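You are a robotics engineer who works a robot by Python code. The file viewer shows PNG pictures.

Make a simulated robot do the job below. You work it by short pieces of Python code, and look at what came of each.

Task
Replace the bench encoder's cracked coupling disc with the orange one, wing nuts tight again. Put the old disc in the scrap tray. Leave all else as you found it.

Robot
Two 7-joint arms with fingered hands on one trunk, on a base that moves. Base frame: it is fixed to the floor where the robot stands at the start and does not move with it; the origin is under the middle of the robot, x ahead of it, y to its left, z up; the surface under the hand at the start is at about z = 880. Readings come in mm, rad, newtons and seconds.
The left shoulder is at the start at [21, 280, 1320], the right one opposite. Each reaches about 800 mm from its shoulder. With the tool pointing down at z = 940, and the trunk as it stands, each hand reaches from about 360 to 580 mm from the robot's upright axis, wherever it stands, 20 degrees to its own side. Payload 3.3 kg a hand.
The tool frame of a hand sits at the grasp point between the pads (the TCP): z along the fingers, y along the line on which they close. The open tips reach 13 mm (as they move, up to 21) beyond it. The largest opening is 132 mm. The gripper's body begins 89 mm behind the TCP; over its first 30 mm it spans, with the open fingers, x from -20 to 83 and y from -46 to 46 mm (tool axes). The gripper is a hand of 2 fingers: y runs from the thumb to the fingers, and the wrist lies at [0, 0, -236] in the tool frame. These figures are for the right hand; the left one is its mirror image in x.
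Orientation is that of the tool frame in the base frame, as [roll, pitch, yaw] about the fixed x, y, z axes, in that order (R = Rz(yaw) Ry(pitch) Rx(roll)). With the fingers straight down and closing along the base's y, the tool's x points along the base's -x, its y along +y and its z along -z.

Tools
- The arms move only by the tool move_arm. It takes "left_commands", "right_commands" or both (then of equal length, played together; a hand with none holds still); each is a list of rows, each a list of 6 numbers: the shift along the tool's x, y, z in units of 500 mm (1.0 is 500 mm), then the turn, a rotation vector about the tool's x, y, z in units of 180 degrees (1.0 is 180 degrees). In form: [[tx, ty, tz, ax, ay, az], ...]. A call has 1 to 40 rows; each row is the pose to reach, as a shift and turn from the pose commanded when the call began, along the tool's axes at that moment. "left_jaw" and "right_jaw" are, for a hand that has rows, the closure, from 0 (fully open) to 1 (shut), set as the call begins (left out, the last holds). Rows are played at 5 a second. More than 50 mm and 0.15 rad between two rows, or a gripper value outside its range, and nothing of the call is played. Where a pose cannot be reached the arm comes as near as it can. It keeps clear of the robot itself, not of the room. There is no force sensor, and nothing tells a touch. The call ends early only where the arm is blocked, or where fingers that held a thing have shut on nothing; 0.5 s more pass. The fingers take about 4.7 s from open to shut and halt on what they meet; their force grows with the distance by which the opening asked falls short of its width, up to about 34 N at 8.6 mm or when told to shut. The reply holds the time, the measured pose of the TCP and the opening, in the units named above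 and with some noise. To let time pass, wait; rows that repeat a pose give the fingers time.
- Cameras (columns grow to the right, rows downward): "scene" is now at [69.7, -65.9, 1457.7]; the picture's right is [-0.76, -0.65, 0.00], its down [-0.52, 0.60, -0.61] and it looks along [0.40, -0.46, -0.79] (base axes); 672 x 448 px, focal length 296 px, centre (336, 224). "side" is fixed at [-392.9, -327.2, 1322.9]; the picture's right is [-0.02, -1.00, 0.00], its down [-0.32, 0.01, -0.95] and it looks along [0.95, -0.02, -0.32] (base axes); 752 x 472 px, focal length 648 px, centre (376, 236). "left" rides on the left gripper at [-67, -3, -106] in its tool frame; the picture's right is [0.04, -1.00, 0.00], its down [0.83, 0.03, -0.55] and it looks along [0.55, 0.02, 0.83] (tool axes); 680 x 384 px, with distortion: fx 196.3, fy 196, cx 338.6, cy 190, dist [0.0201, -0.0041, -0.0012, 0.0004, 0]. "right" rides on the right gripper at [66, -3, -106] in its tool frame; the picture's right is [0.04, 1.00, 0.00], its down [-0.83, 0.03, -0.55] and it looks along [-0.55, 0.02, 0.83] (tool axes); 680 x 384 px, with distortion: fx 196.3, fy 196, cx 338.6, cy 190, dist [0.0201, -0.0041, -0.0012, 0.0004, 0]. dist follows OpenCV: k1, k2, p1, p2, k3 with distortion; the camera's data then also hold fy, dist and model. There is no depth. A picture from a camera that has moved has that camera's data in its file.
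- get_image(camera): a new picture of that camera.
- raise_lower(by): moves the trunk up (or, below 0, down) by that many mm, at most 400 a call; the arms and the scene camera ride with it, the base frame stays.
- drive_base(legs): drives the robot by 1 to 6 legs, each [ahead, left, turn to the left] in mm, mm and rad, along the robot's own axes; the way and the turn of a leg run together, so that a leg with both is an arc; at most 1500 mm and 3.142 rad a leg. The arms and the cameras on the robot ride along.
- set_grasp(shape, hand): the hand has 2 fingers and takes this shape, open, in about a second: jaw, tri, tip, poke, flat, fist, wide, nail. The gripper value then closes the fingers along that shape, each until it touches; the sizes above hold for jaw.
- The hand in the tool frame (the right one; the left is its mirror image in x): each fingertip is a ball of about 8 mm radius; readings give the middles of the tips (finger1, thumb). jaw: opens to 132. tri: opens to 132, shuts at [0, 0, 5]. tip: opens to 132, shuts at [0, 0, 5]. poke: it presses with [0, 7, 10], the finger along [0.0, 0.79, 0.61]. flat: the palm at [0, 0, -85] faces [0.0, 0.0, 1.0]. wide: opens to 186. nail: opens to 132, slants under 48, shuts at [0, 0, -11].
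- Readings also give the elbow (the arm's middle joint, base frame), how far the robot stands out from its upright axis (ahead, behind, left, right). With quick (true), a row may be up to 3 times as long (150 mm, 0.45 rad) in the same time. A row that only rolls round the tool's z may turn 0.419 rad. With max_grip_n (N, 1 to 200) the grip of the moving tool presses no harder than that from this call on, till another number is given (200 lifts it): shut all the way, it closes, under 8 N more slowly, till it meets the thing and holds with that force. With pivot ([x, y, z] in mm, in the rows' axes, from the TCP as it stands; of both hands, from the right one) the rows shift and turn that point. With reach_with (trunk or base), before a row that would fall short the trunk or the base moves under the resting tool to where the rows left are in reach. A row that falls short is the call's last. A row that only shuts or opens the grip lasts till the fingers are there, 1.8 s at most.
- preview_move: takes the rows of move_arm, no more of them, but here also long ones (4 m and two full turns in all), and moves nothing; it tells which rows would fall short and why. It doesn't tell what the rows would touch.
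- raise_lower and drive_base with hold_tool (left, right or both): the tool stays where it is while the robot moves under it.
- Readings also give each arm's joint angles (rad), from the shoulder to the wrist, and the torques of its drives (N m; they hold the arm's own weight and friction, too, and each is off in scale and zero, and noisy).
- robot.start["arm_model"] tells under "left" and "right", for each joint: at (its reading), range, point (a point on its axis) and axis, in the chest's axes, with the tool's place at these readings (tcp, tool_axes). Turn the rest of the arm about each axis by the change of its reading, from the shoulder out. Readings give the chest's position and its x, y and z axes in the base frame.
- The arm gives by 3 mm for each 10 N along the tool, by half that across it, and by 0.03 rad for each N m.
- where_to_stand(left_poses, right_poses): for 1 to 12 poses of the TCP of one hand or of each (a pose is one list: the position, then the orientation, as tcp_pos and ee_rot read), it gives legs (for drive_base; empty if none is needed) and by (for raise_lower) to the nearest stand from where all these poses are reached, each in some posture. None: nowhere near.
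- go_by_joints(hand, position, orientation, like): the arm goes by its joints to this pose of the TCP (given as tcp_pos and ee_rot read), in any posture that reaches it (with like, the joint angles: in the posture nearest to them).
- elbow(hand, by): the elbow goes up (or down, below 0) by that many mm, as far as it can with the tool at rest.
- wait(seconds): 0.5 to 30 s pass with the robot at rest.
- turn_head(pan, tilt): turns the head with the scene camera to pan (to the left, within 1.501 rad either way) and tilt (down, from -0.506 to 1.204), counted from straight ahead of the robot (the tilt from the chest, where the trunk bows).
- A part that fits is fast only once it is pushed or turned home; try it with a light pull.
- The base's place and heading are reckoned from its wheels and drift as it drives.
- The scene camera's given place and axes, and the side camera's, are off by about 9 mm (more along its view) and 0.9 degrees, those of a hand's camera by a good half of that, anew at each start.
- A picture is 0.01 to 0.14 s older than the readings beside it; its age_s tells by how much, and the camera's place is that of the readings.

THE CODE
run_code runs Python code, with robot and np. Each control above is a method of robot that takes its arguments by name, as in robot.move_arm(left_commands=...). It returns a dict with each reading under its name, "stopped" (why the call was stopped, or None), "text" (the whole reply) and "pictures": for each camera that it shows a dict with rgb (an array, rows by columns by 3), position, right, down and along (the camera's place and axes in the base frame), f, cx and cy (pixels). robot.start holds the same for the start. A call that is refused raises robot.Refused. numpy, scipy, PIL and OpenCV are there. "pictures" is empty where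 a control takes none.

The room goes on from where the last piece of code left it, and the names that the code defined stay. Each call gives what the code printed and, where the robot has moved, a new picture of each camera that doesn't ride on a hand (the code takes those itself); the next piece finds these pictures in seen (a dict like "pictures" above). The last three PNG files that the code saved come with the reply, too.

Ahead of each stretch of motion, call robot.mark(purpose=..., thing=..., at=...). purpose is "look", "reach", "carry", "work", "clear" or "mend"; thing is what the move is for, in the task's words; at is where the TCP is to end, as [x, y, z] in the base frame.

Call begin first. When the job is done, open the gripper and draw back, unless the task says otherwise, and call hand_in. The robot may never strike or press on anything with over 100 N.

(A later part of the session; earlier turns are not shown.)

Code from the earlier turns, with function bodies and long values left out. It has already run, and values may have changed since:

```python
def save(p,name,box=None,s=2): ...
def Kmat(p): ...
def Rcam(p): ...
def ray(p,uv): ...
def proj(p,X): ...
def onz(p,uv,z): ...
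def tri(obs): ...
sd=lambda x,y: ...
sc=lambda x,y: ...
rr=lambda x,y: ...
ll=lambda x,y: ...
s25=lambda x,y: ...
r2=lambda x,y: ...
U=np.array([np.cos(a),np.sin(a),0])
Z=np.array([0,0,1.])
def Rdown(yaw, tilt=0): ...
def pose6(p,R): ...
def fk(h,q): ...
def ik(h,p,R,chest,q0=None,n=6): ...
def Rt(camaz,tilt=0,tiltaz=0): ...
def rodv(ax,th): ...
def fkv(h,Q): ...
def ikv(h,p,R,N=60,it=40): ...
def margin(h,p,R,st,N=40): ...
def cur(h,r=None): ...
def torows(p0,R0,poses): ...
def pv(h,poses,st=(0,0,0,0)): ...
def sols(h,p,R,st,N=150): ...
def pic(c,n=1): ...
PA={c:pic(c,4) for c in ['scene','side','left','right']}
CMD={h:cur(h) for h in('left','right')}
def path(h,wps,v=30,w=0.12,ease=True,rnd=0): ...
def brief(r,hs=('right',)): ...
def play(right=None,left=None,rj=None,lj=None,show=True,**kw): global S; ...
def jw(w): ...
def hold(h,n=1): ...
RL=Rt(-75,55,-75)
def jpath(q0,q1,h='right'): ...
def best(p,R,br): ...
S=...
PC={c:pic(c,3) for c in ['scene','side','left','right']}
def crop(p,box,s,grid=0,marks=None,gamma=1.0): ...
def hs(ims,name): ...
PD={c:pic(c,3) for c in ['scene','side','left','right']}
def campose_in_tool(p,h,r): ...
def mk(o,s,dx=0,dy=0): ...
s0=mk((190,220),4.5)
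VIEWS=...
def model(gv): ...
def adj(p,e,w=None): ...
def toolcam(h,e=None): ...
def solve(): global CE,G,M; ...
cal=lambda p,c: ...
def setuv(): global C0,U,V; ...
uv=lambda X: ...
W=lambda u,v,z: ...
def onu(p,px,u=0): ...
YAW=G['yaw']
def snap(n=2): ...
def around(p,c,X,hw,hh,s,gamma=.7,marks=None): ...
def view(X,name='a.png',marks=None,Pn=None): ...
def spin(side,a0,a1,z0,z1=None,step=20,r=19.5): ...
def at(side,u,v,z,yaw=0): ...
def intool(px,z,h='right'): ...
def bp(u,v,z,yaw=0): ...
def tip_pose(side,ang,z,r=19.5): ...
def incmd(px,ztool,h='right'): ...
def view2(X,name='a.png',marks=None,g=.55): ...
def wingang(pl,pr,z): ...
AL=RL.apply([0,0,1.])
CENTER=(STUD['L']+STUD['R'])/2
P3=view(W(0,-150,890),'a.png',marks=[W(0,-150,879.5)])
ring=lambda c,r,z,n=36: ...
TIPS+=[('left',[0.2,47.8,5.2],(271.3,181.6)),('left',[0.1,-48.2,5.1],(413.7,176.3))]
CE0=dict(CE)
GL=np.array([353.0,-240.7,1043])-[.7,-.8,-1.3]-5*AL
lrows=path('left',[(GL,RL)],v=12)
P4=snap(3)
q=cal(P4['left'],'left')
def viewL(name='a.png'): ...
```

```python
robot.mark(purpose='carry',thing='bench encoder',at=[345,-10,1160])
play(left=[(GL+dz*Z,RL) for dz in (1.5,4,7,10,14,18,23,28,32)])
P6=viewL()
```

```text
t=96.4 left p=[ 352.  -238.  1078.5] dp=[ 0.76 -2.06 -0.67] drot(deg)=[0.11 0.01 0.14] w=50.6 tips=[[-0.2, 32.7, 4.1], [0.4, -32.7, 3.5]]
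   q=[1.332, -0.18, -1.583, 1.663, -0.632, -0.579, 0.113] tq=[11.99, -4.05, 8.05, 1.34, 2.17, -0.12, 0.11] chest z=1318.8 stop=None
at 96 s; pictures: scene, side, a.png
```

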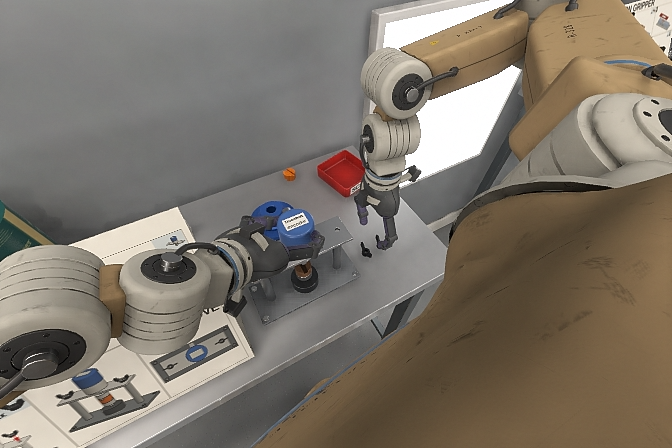

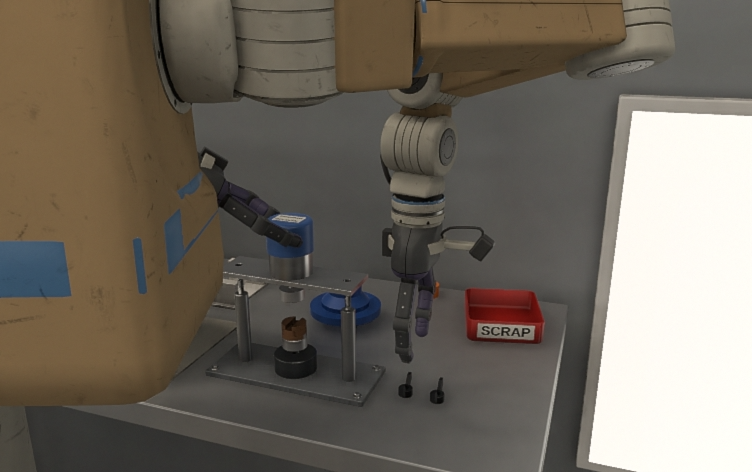

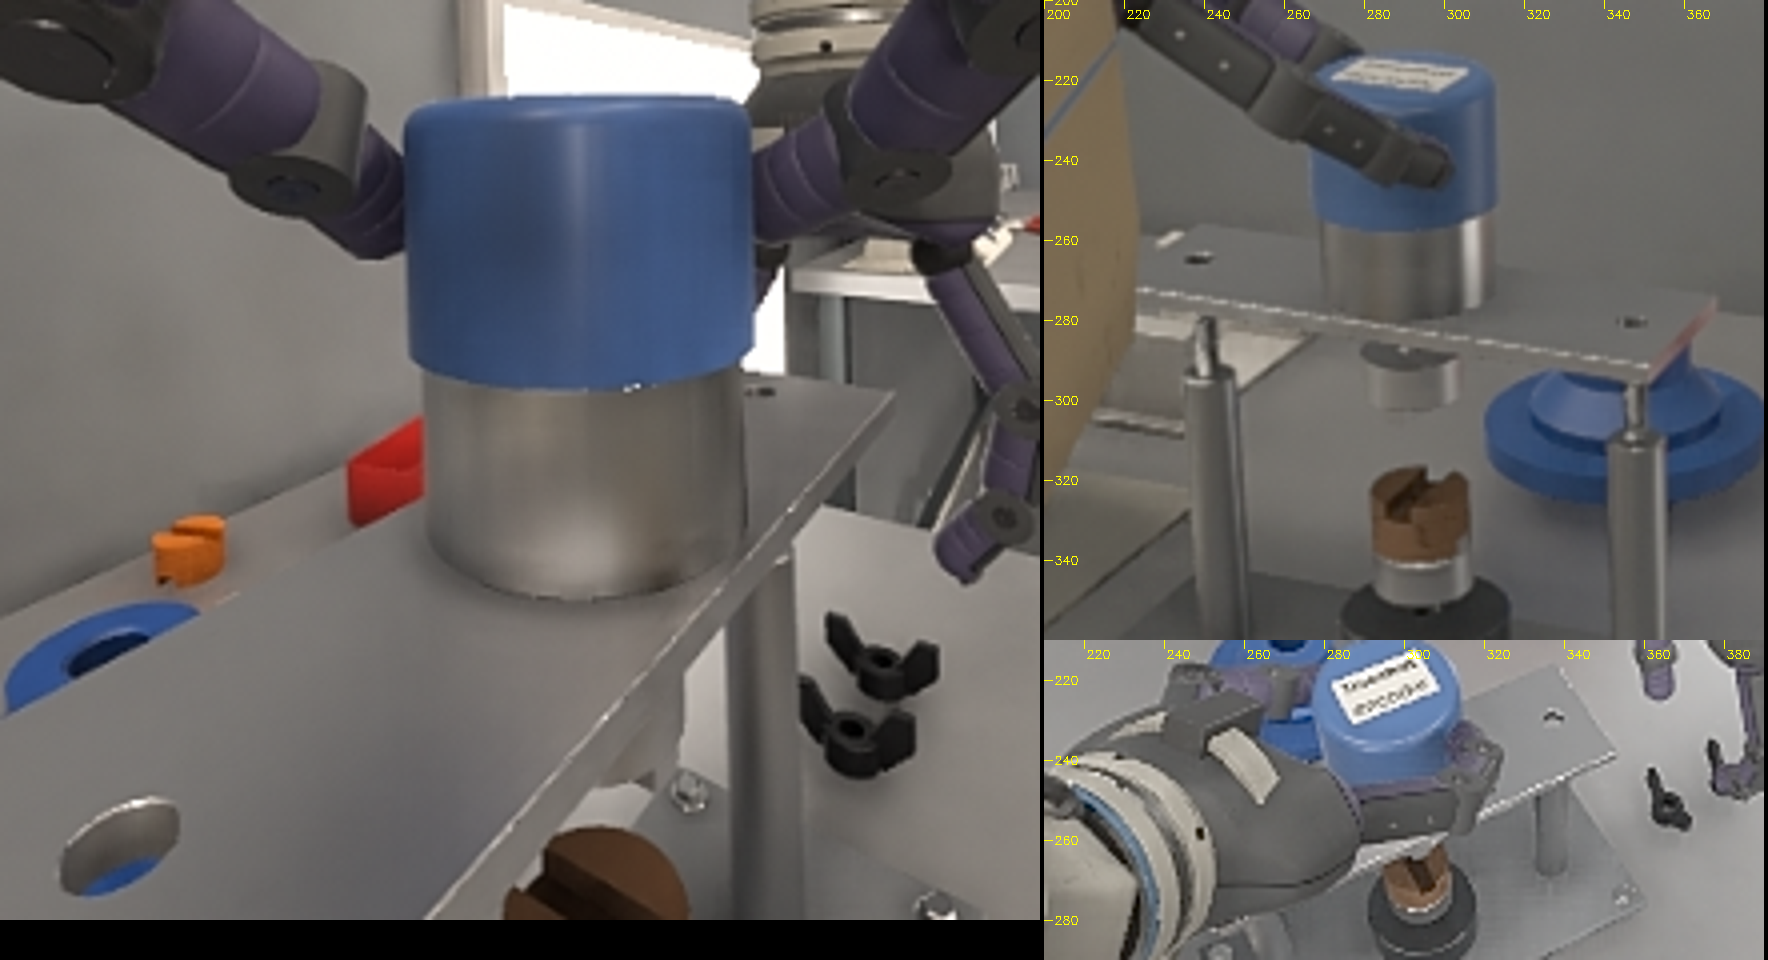

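```python
# tray corners from two calibrated views
c_,b_,s_=cal(PC['right'],'right'),cal(PA['right'],'right'),cal(PD['side'],'side')
TR=[tri([(c_,a_),(s_,s0(*b))])[0] for a_,b in [((307,170),(1252,452)),((246,185),(1592,460)),((320.5,227),(1245,312)),((269,233.5),(1545,322))]]
print(np.array(TR)); TC=np.mean(TR,0); print(TC,uv(TC))
HUB=np.array([353.4,-240.0,0])
for tl in (12,15,18):
    RD=Rt(YAW+180,tl,YAW); RO=Rt(180,tl,0)
    print(tl,margin('right',[606,-441,897],RO,(55,5,0,0),100)[:2],margin('right',HUB+952*Z,RD,(55,5,0,0),100)[0])
    wp=[(W(25,-155,1030),Rt(YAW+235,tl*.3,YAW)),(W(40,-70,1035),Rt(YAW+195,tl*.7,YAW)),(W(10,0,1000),RD),(W(0,0,952),RD),(W(5,0,980),RD),(W(70,-20,985),RD),(TC*[1,1,0]+960*Z,RO),(TC*[1,1,0]+903*Z,RO),(TC*[1,1,0]+950*Z,RO),([600,-441,935],RO),([606,-441,897],RO),([590,-430,970],RO),(W(70,-20,985),RD),(W(0,0,975),RD),(W(0,0,952),RD)]
    print(robot.preview_move(right_commands=torows(*CMD['right'],wp))['text'])
LP=W(-50,185,1150)
print(robot.preview_move(left_commands=torows(*CMD['left'],[(GL+75*Z-25*U,RL),(W(-50,70,1145),RL),(LP,RL)]))['text'])
```

```text
[[ 427.69 -473.18  918.29]
 [ 425.34 -582.13  915.32]
 [ 557.26 -494.84  911.18]
 [ 540.42 -598.64  913.99]]
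[ 487.68 -537.2   914.69] [ 229.77 -231.05  914.69]
12 (np.float64(0.26635401647755996), array([ 0.85,  0.29,  0.25,  0.67, -0.37, -1.35, -1.58])) 0.20088666397634158
every row is in reach
right fingertips at the last pose, as now bent (base frame): [[366.0, -209.0, 947.0], [343.0, -272.0, 947.0]]
15 (np.float64(0.3933138904554707), array([ 0.78,  0.27,  0.3 ,  0.79, -0.39, -1.35, -1.58])) 0.16841518998539717
right hand would fall short: row 4, 15 (row 4: the arm would meet the other arm; short by 6.0 mm and 0.0 rad; the last pose is in reach with the trunk moved by -50.0 mm; with reach_with the robot looks for a place from which the rows are in reach)
right fingertips at the last pose, as now bent (base frame): [[366.0, -210.0, 947.0], [343.0, -272.0, 947.0]]
18 (np.float64(0.5266581211182562), array([ 0.74,  0.14,  0.4 ,  0.93,  0.21, -1.37, -2.19])) 0.13965310673124698
right hand would fall short: row 4, 15 (row 4: the arm would meet the other arm; short by 12.0 mm and 0.0 rad; the last pose is in reach with the trunk moved by -50.0 mm; with reach_with the robot looks for a place from which the rows are in reach)
right fingertips at the last pose, as now bent (base frame): [[367.0, -210.0, 947.0], [343.0, -272.0, 947.0]]
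every row is in reach
left fingertips at the last pose, as now bent (base frame): [[341.0, -62.0, 1147.0], [405.0, -44.0, 1148.0]]
at 96 s; pictures: scene, side
```

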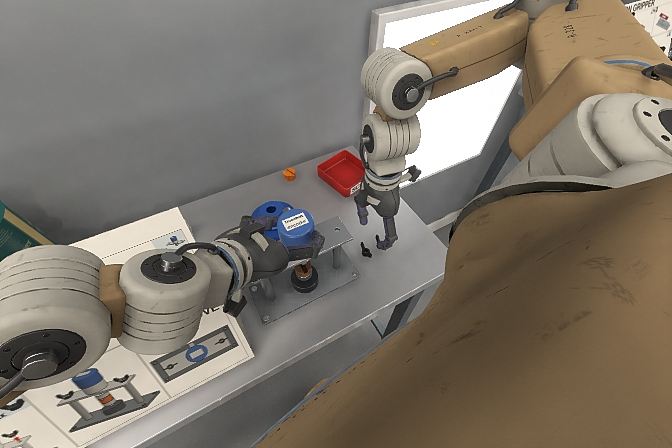

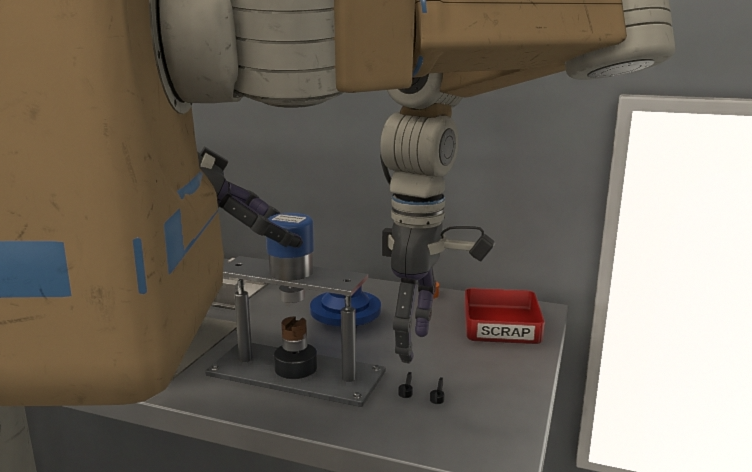

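```python
TL=13; RD=Rt(YAW+180,TL,YAW); RO=Rt(180,TL,0); AD=RD.apply([0,0,1.]); AO=RO.apply([0,0,1.])
GD=HUB+947.5*Z-5*AD
lrows=path('left',[(GL+75*Z-20*U,RL),(W(-50,70,1145),RL),(LP,RL)],v=22,rnd=1)
rrows=hold('right',6)+path('right',[(W(25,-160,1030),Rt(YAW+238,TL*.3,YAW)),(W(35,-75,1037),Rt(YAW+200,TL*.7,YAW)),(W(8,-8,1020),Rt(YAW+183,TL*.9,YAW)),(GD+32*Z,RD)],v=28,w=.14,rnd=.8)
print(len(lrows),len(rrows))
robot.mark(purpose='reach',thing='cracked coupling disc',at=GD.tolist())
play(left=lrows,right=rrows,rj=jw(44))
P7=snap(3)
disc=lambda c,z0: ring(c,16,z0)+ring(c,16,z0+20)
view(HUB+950*Z,'a.png',marks=disc(HUB,935.5),Pn=P7)
save(P7['left']['rgb'][::-1,::-1],'left.png')
```

```text
12 20
t=101.4 right p=[ 353.1 -238.2  984.8] dp=[0.75 1.41 0.43] drot(deg)=[ 0.06 -0.09 -0.04] w=43.0 tips=[[-0.6, 29.6, 5.6], [0.2, -31.2, 5.4]]
   q=[1.859, 0.447, -2.136, 2.426, -1.234, -0.33, 2.264] tq=[10.44, -0.28, 3.85, 0.11, -0.1, -0.16, -0.1] chest z=1318.2 stop=None
t=101.4 left p=[ 372.2  -50.4 1150.4] dp=[ 0.48 -0.98  0.4 ] drot(deg)=[0.1  0.05 0.09] w=50.4 tips=[[-0.2, 32.7, 4.1], [0.4, -32.7, 3.5]]
   q=[1.435, 0.44, -1.321, 2.271, -0.909, -0.394, 0.325] tq=[11.58, -1.64, 7.36, -0.23, 2.31, -0.47, 0.06] chest z=1318.2 stop=None
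at 101 s; pictures: scene, side, a.png, left.png
```

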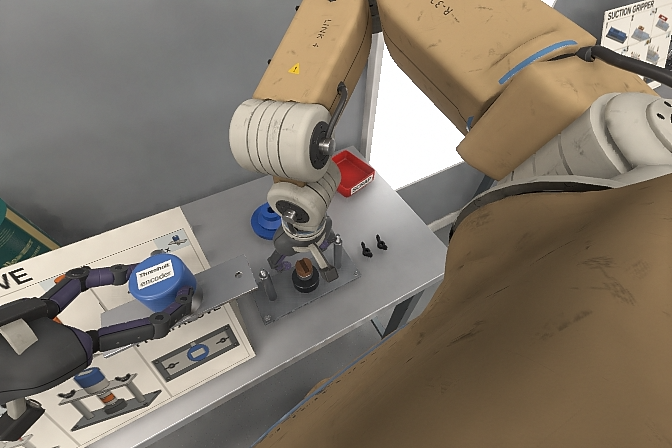

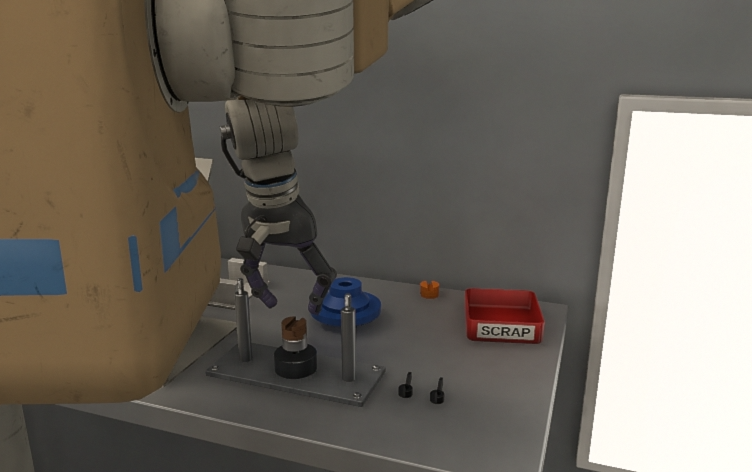

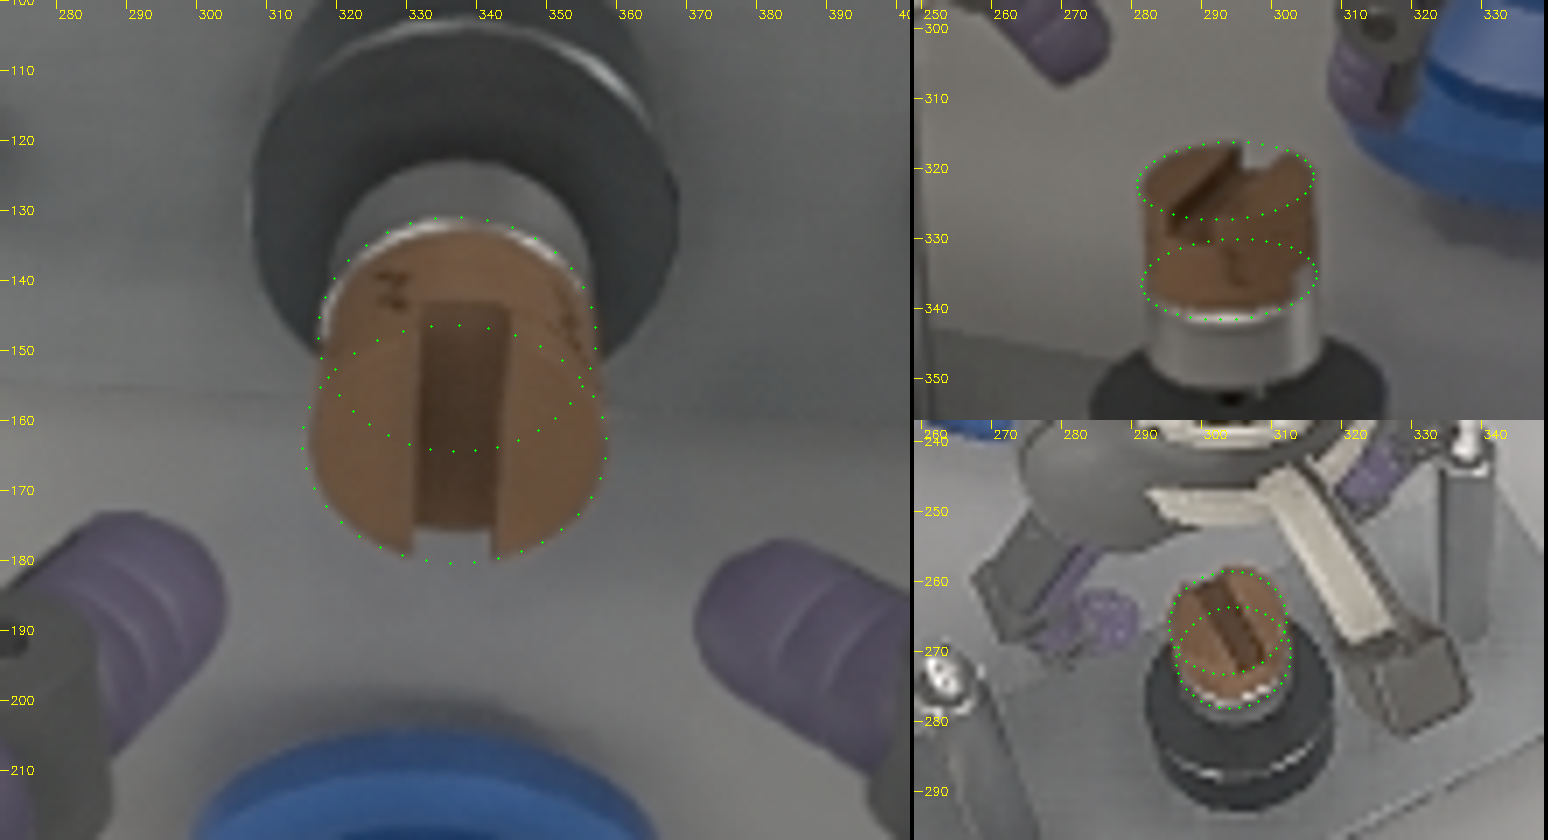

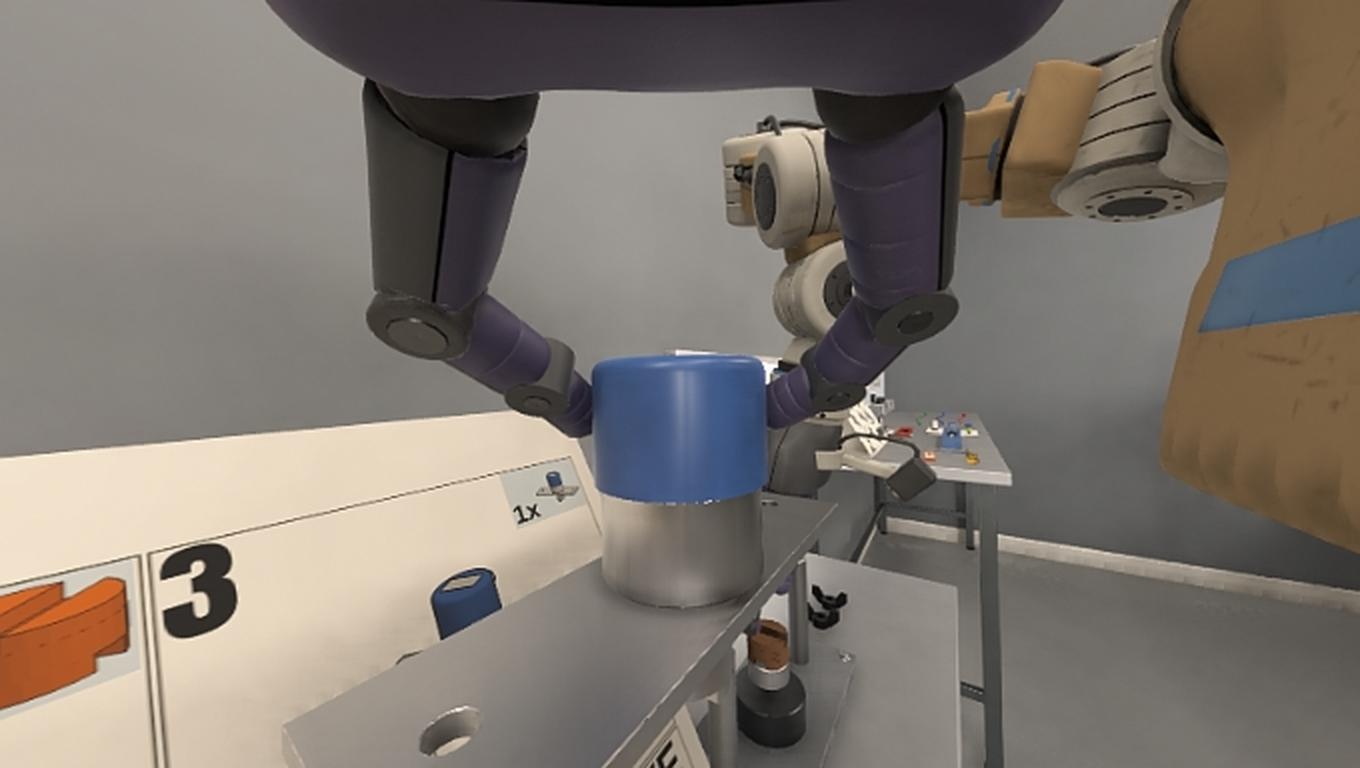

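```python
GD=HUB+947.5*Z-5*AD-np.array([.5,1.1,.2])
robot.mark(purpose='reach',thing='cracked coupling disc',at=GD.tolist())
play(right=path('right',[(GD,RD)],v=10),rj=jw(40))
P8=view(HUB+950*Z,'a.png',marks=disc(HUB,935.5),Pn=snap(4))
play(right=hold('right',4),rj=jw(22),max_grip_n=10)
P9=view(HUB+950*Z,'b.png',Pn=snap(4)); print(S['left_width'])
```

```text
t=102.8 right p=[ 352.2 -240.9  952.2] dp=[ 0.35 -0.19  0.03] drot(deg)=[ 0.06 -0.09 -0.04] w=39.3 tips=[[0.2, 27.6, 5.1], [0.0, -27.5, 4.1]]
   q=[1.749, 0.44, -2.176, 2.358, -1.215, -0.438, 2.213] tq=[10.58, -0.07, 3.87, 0.4, -0.08, -0.26, -0.08] chest z=1318.2 stop=None
t=104.6 right p=[ 352.2 -241.   952.4] dp=[ 0.35 -0.29  0.23] drot(deg)=[ 0.06 -0.09 -0.04] w=27.4 tips=[[-0.7, 22.8, 5.1], [0.3, -19.4, 4.7]]
   q=[1.749, 0.44, -2.176, 2.36, -1.215, -0.44, 2.213] tq=[10.72, -0.26, 3.88, 0.43, -0.07, -0.18, -0.02] chest z=1318.2 stop=None
50.4
at 105 s; pictures: scene, side, a.png, b.png
```

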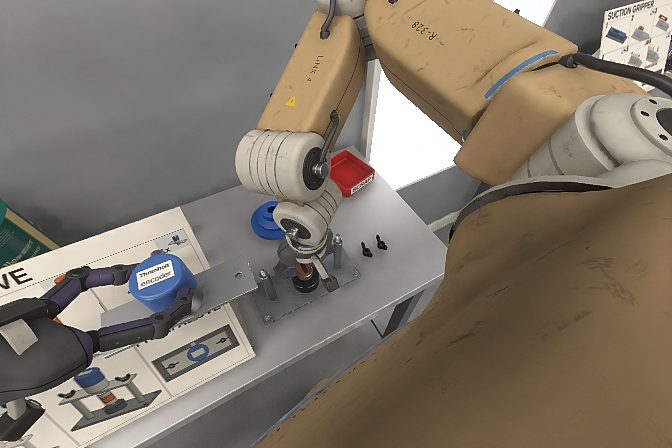

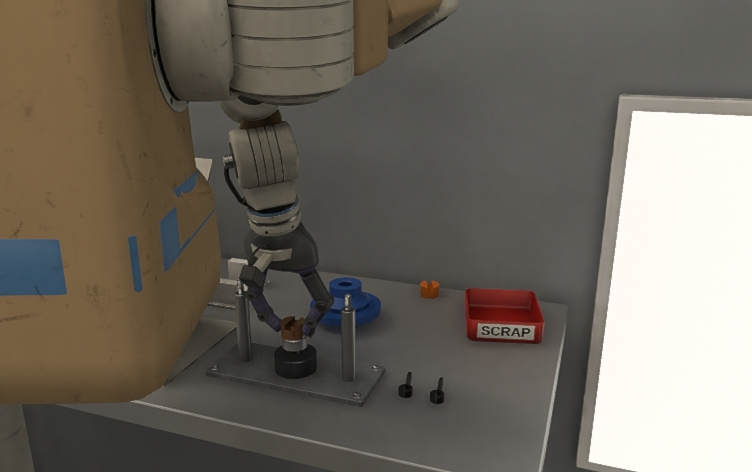

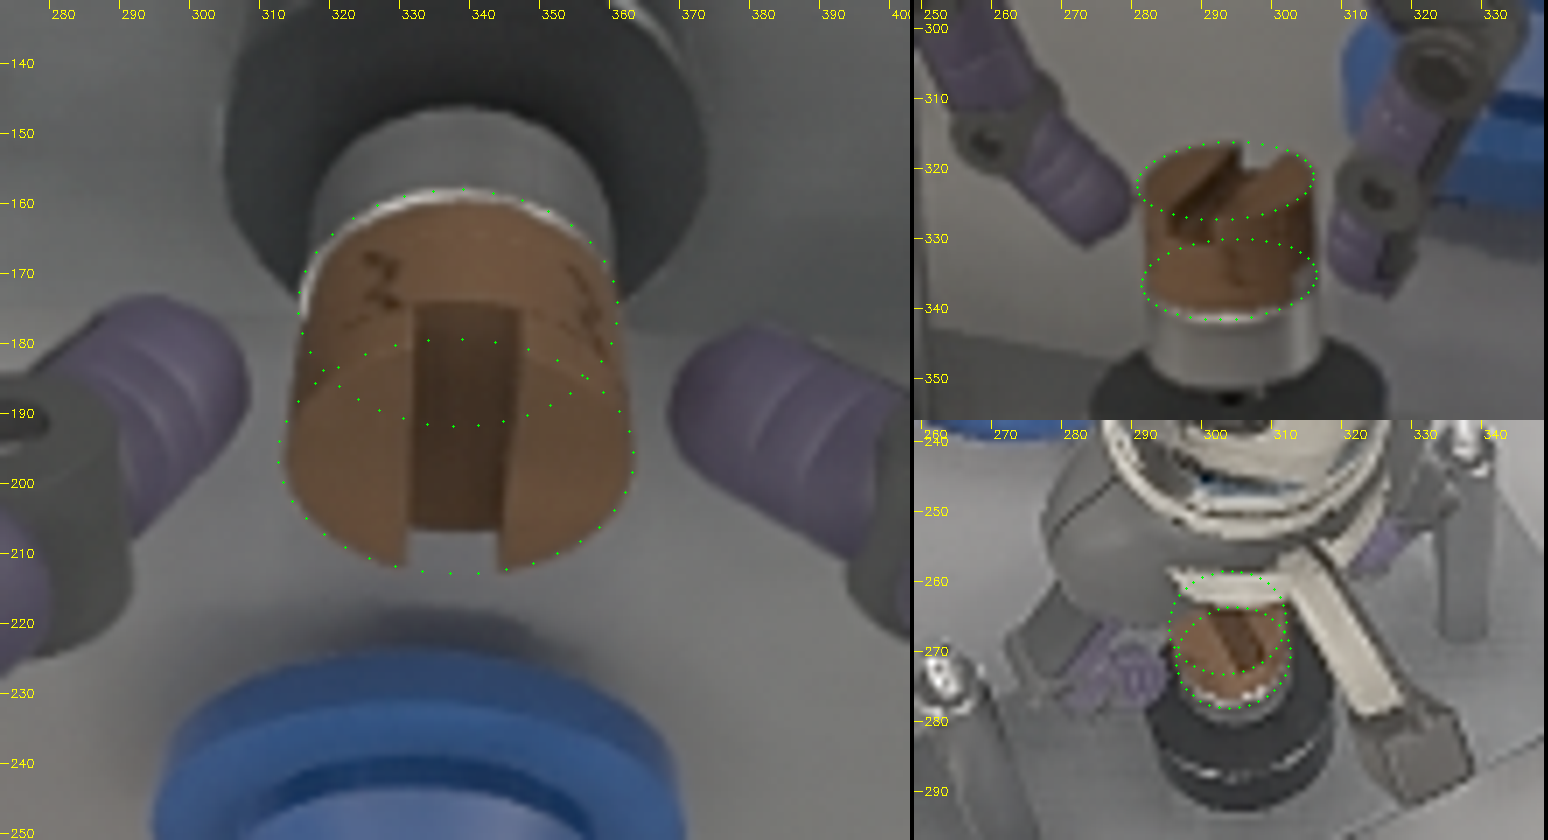

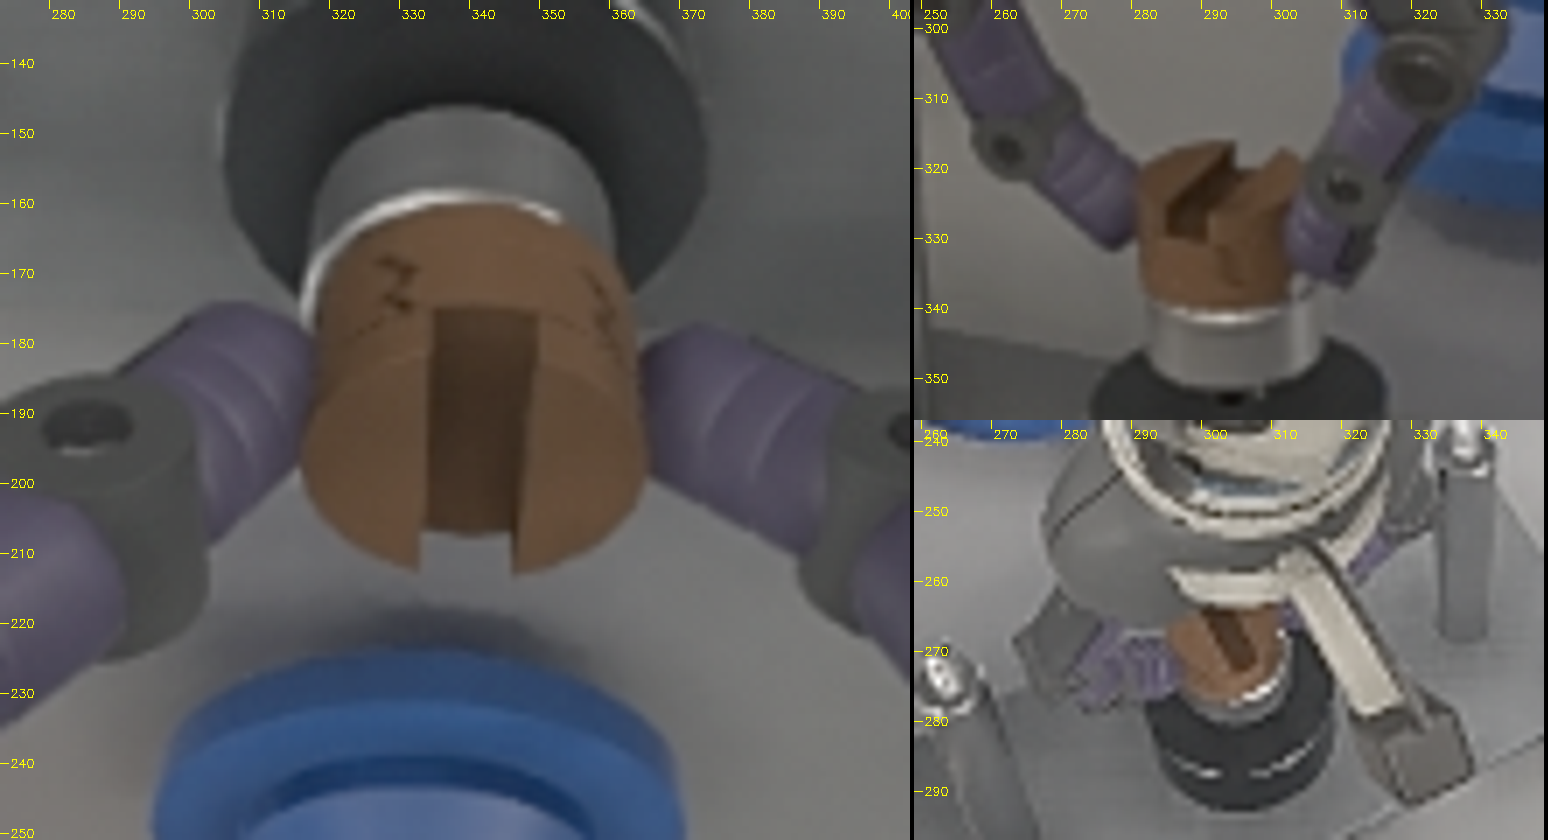

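```python
robot.mark(purpose='carry',thing='cracked coupling disc',at=[487,-537,901])
play(right=[(GD+dz*Z,RD) for dz in (2,6,12,20,27)])
P10=view(HUB+950*Z,'a.png',Pn=snap(4))
if abs(S['right_width']-27.4)<2 and not S['stopped']:
    RT=Rt(175,TL,-5)
    play(right=path('right',[(W(60,-5,990),RD),(W(150,-130,985),Rt(168,TL,-12)),([485,-537,950],RT)],v=30,rnd=1))
    P11=snap(3); save(P11['right'],'right.png')
```

```text
t=105.9 right p=[ 352.1 -239.6  979.1] dp=[ 0.25  1.11 -0.07] drot(deg)=[-0.05 -0.23  0.07] w=27.4 tips=[[-0.7, 22.8, 5.1], [0.3, -19.4, 4.7]]
   q=[1.833, 0.456, -2.135, 2.421, -1.243, -0.354, 2.257] tq=[9.68, -0.5, 3.89, -0.36, -0.15, -0.1, -0.08] chest z=1318.2 stop=None
t=109.1 right p=[ 485.7 -537.4  949. ] dp=[ 0.7 -0.4 -1. ] drot(deg)=[0.1 0.1 0. ] w=27.6 tips=[[-0.7, 22.8, 5.1], [0.3, -19.4, 4.7]]
   q=[1.712, 1.117, -2.142, 1.333, -0.929, 0.086, 0.347] tq=[10.33, -1.66, 5.3, -1.34, 0.45, -0.21, -0.04] chest z=1319.8 stop=None
at 109 s; pictures: scene, side, a.png, right.png
```

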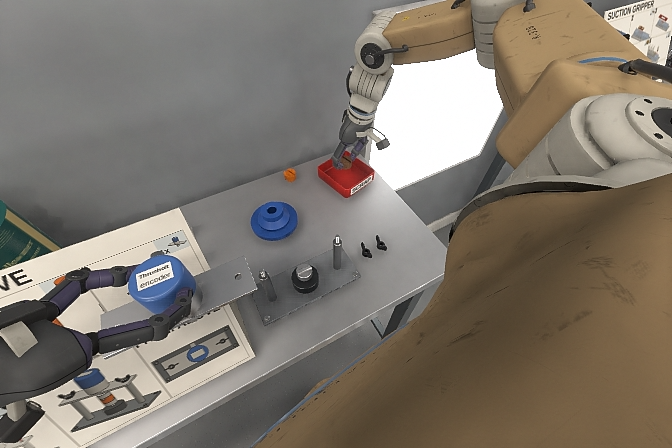

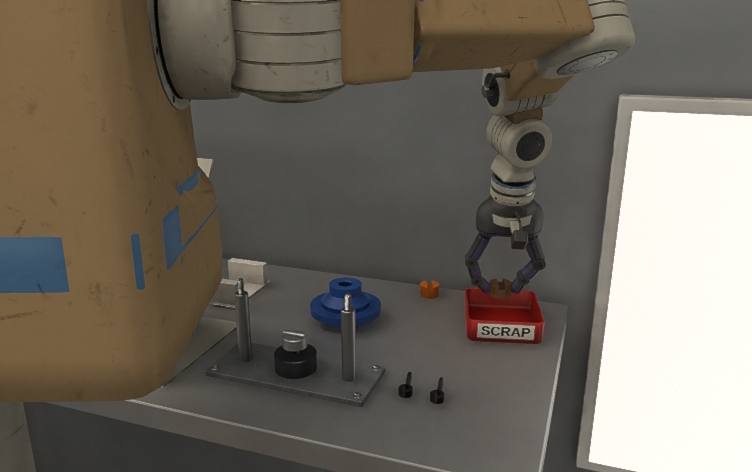

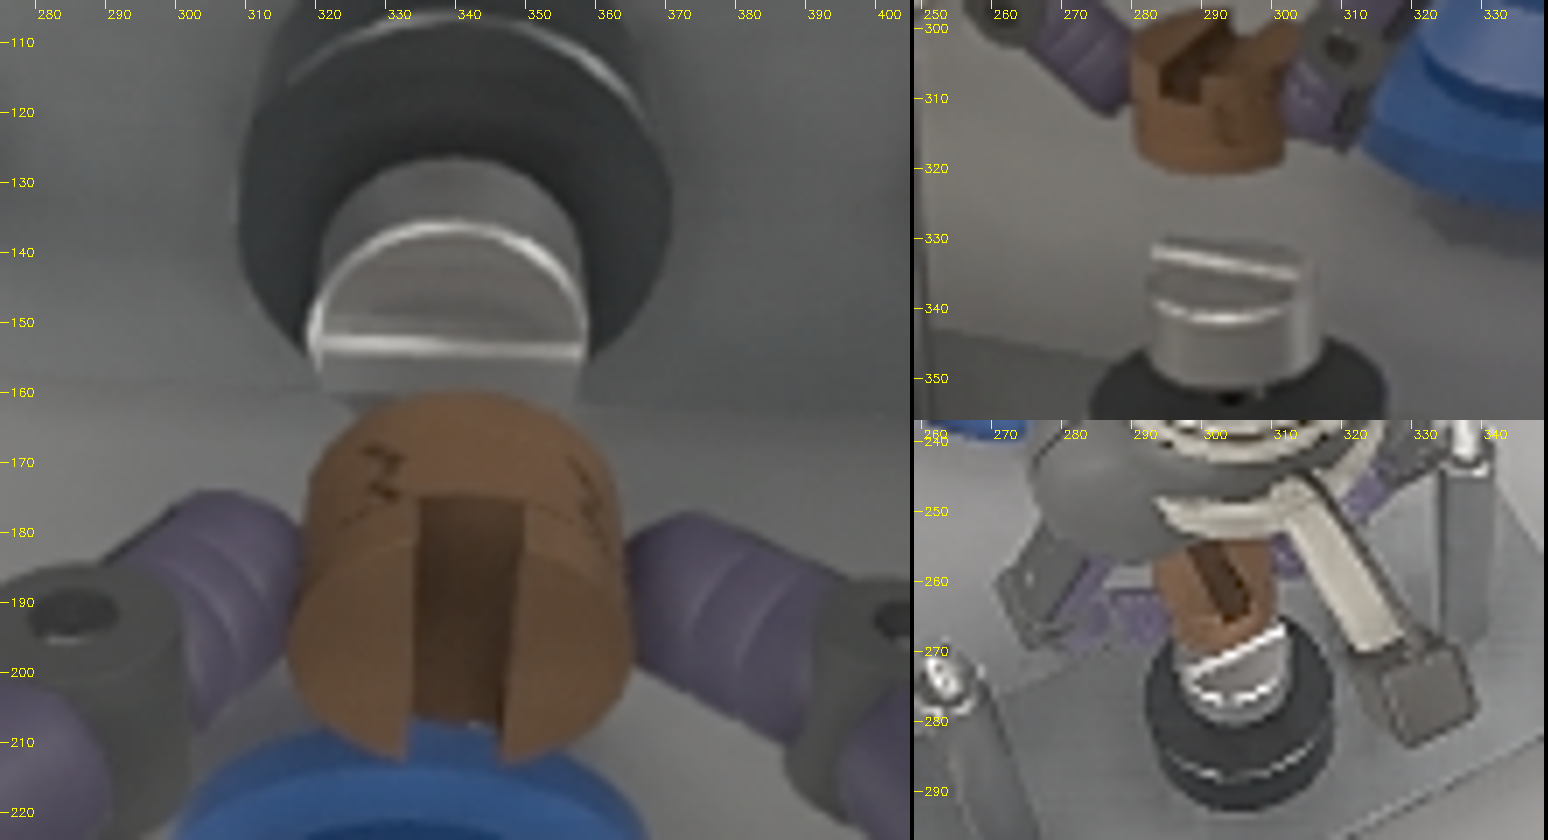

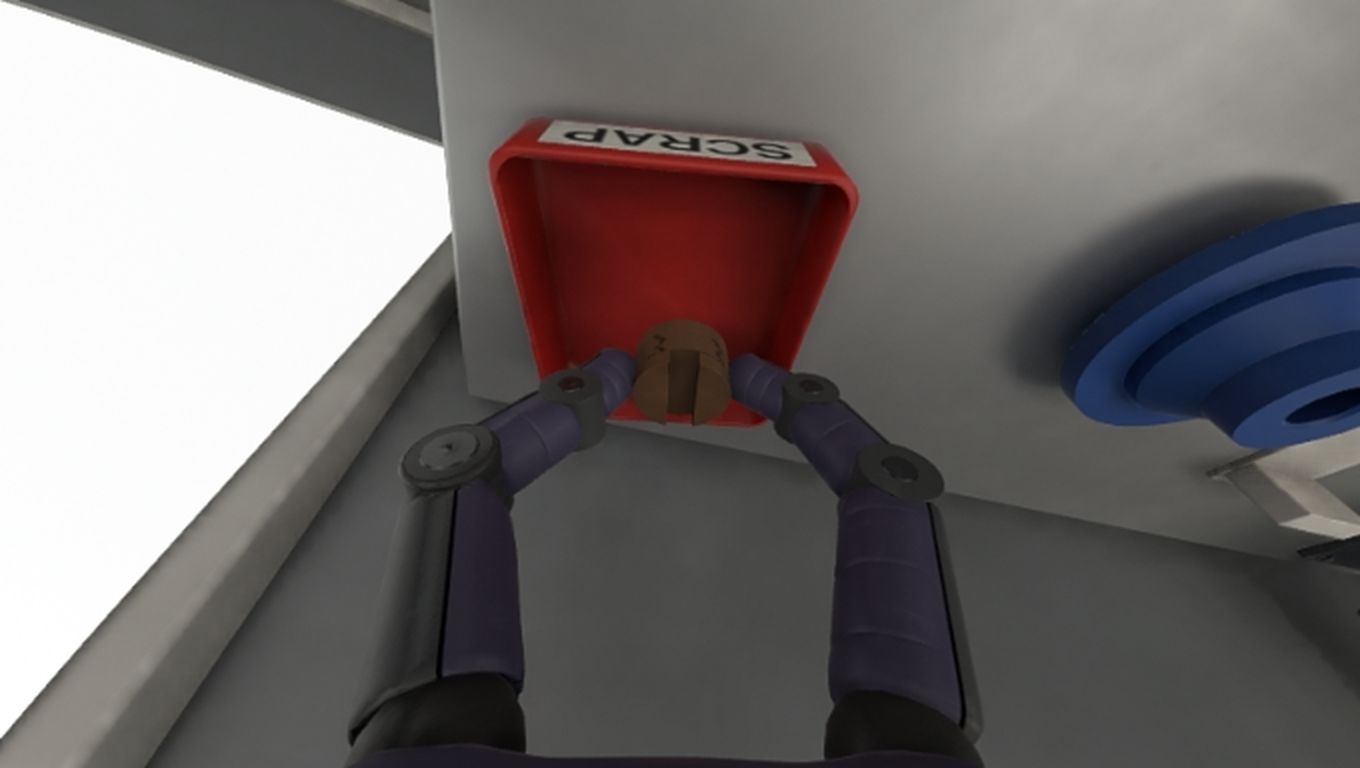

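```python
q=cal(P11['right'],'right')
E=[onz(q,(x/2,y/2),914.5) for x,y in [(500,200),(540,365),(850,210),(793,360),(680,168),(680,421)]]
print(np.array(E))
yl=np.interp(485,[E[0][0],E[1][0]],[E[0][1],E[1][1]]); yr=np.interp(485,[E[2][0],E[3][0]],[E[2][1],E[3][1]]); print(yl,yr)
TP=np.array([486,(yl+yr)/2,901.5])
robot.mark(purpose='carry',thing='cracked coupling disc',at=TP.tolist())
play(right=path('right',[(TP,RT)],v=14))
P12=view(TP-10*Z,'a.png')
```

```text
[[ 440.46 -586.92  914.5 ]
 [ 508.17 -595.5   914.5 ]
 [ 447.59 -483.26  914.5 ]
 [ 509.08 -489.55  914.5 ]
 [ 433.77 -533.5   914.5 ]
 [ 548.78 -537.89  914.5 ]]
-592.5628346082726 -487.08560717200334
t=110.5 right p=[ 484.9 -541.   900.9] dp=[-1.1  -1.18 -0.6 ] drot(deg)=[ 0.09 -0.01  0.  ] w=27.6 tips=[[-0.7, 22.8, 5.1], [0.3, -19.4, 4.7]]
   q=[1.55, 1.065, -2.136, 1.236, -0.785, 0.096, 0.342] tq=[10.51, -0.31, 4.59, -1.74, 0.48, -0.2, -0.04] chest z=1319.8 stop=None
at 110 s; pictures: scene, side, a.png
```

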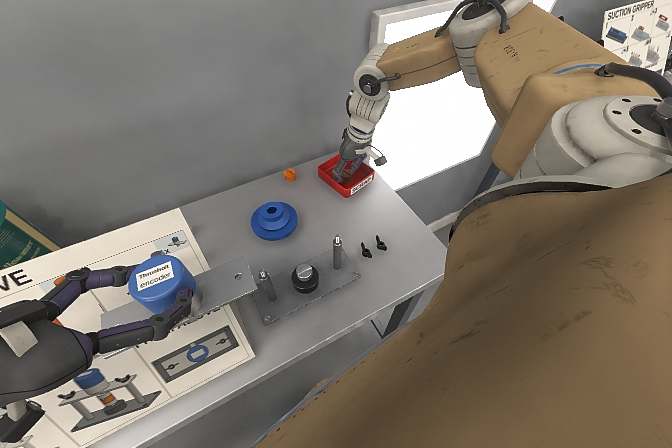

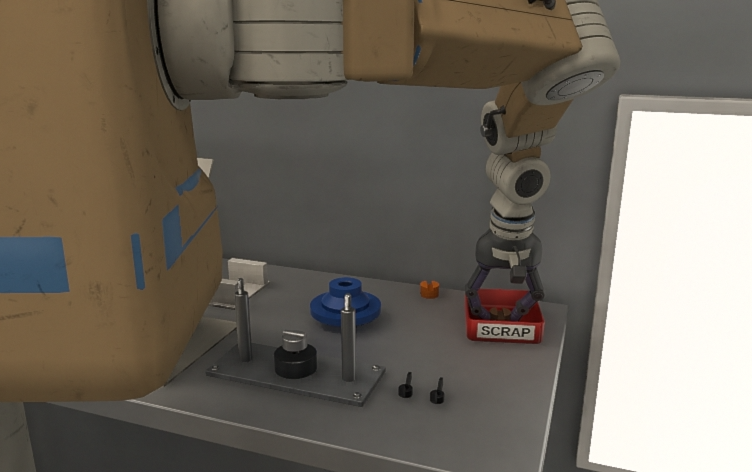

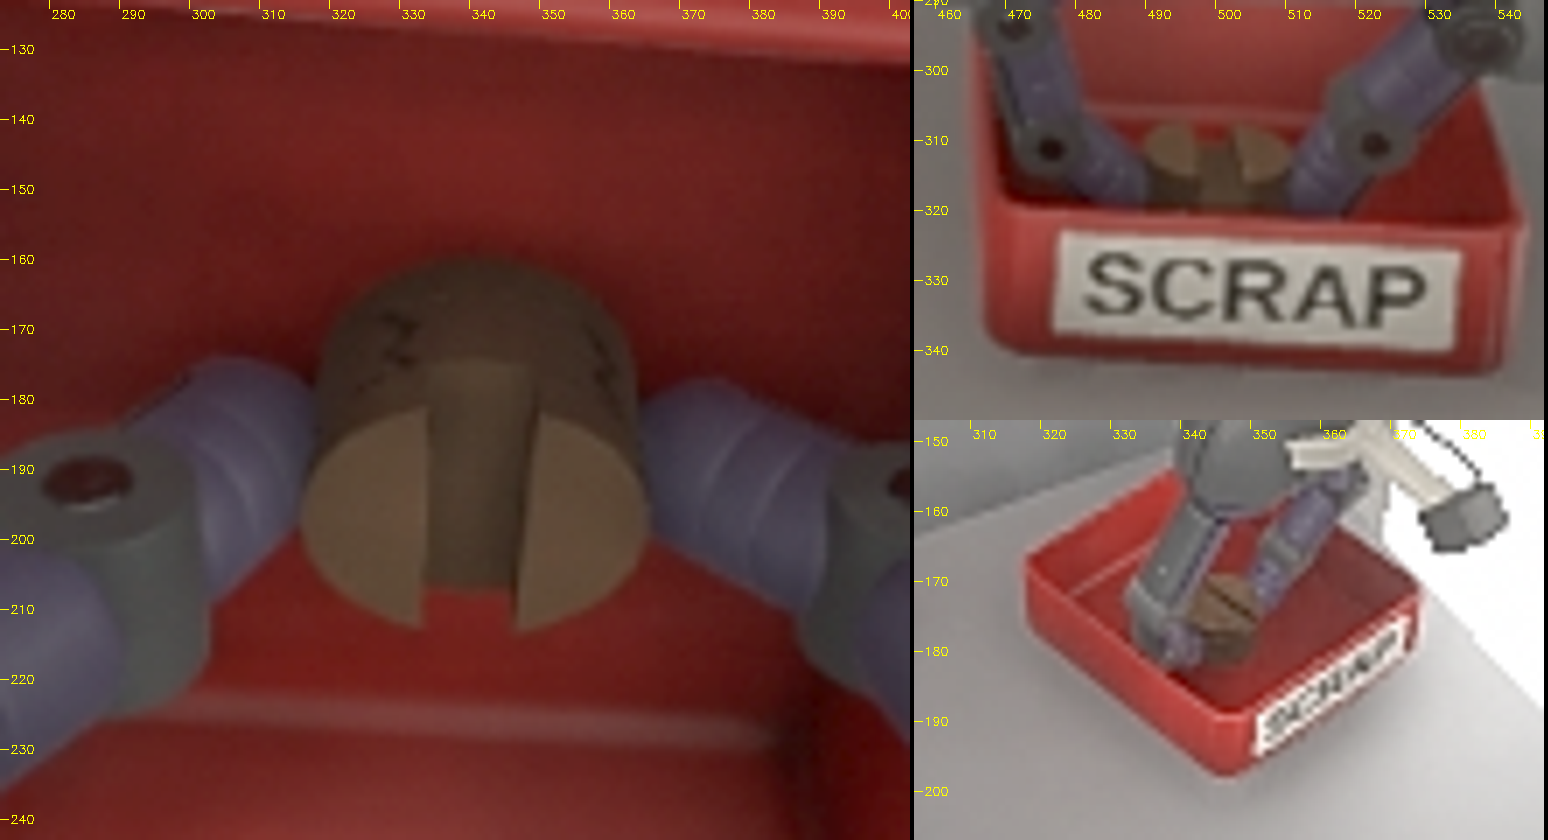

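```python
robot.mark(purpose='clear',thing='cracked coupling disc',at=(TP+45*Z).tolist())
play(right=[(TP-1.7*Z,RT)]*3,rj=jw(37))
OR=np.array([606.5,-441,0]); GO=OR+891.7*Z-5*AO
robot.mark(purpose='reach',thing='orange coupling disc',at=GO.tolist())
play(right=path('right',[(TP+50*Z,RT),([575,-465,948],RO),(GO+27*Z,RO)],v=24,rnd=.6),rj=jw(41))
P13=view(OR+895*Z,'a.png',marks=disc(OR,879.7),Pn=snap(4)); save(P13['right'],'right.png')
```

```text
t=111.5 right p=[ 486.1 -540.8  899.6] dp=[ 0.1  -0.98 -0.2 ] drot(deg)=[ 0.09 -0.01  0.  ] w=36.1 tips=[[0.4, 27.3, 4.8], [0.2, -24.9, 5.2]]
   q=[1.543, 1.061, -2.136, 1.229, -0.78, 0.099, 0.34] tq=[10.29, 0.14, 4.51, -1.57, 0.43, -0.04, -0.03] chest z=1319.8 stop=None
t=114.9 right p=[ 606.8 -441.1  924.4] dp=[ 1.42 -0.1   0.83] drot(deg)=[ 0.09 -0.06 -0.07] w=41.0 tips=[[0.0, 27.2, 5.2], [-0.1, -28.6, 4.5]]
   q=[1.499, 0.536, -2.108, 0.661, -0.901, 0.337, 0.321] tq=[15.09, -0.29, 2.35, -2.95, 0.4, -0.05, -0.06] chest z=1320.2 stop=None
at 115 s; pictures: scene, side, a.png, right.png
```

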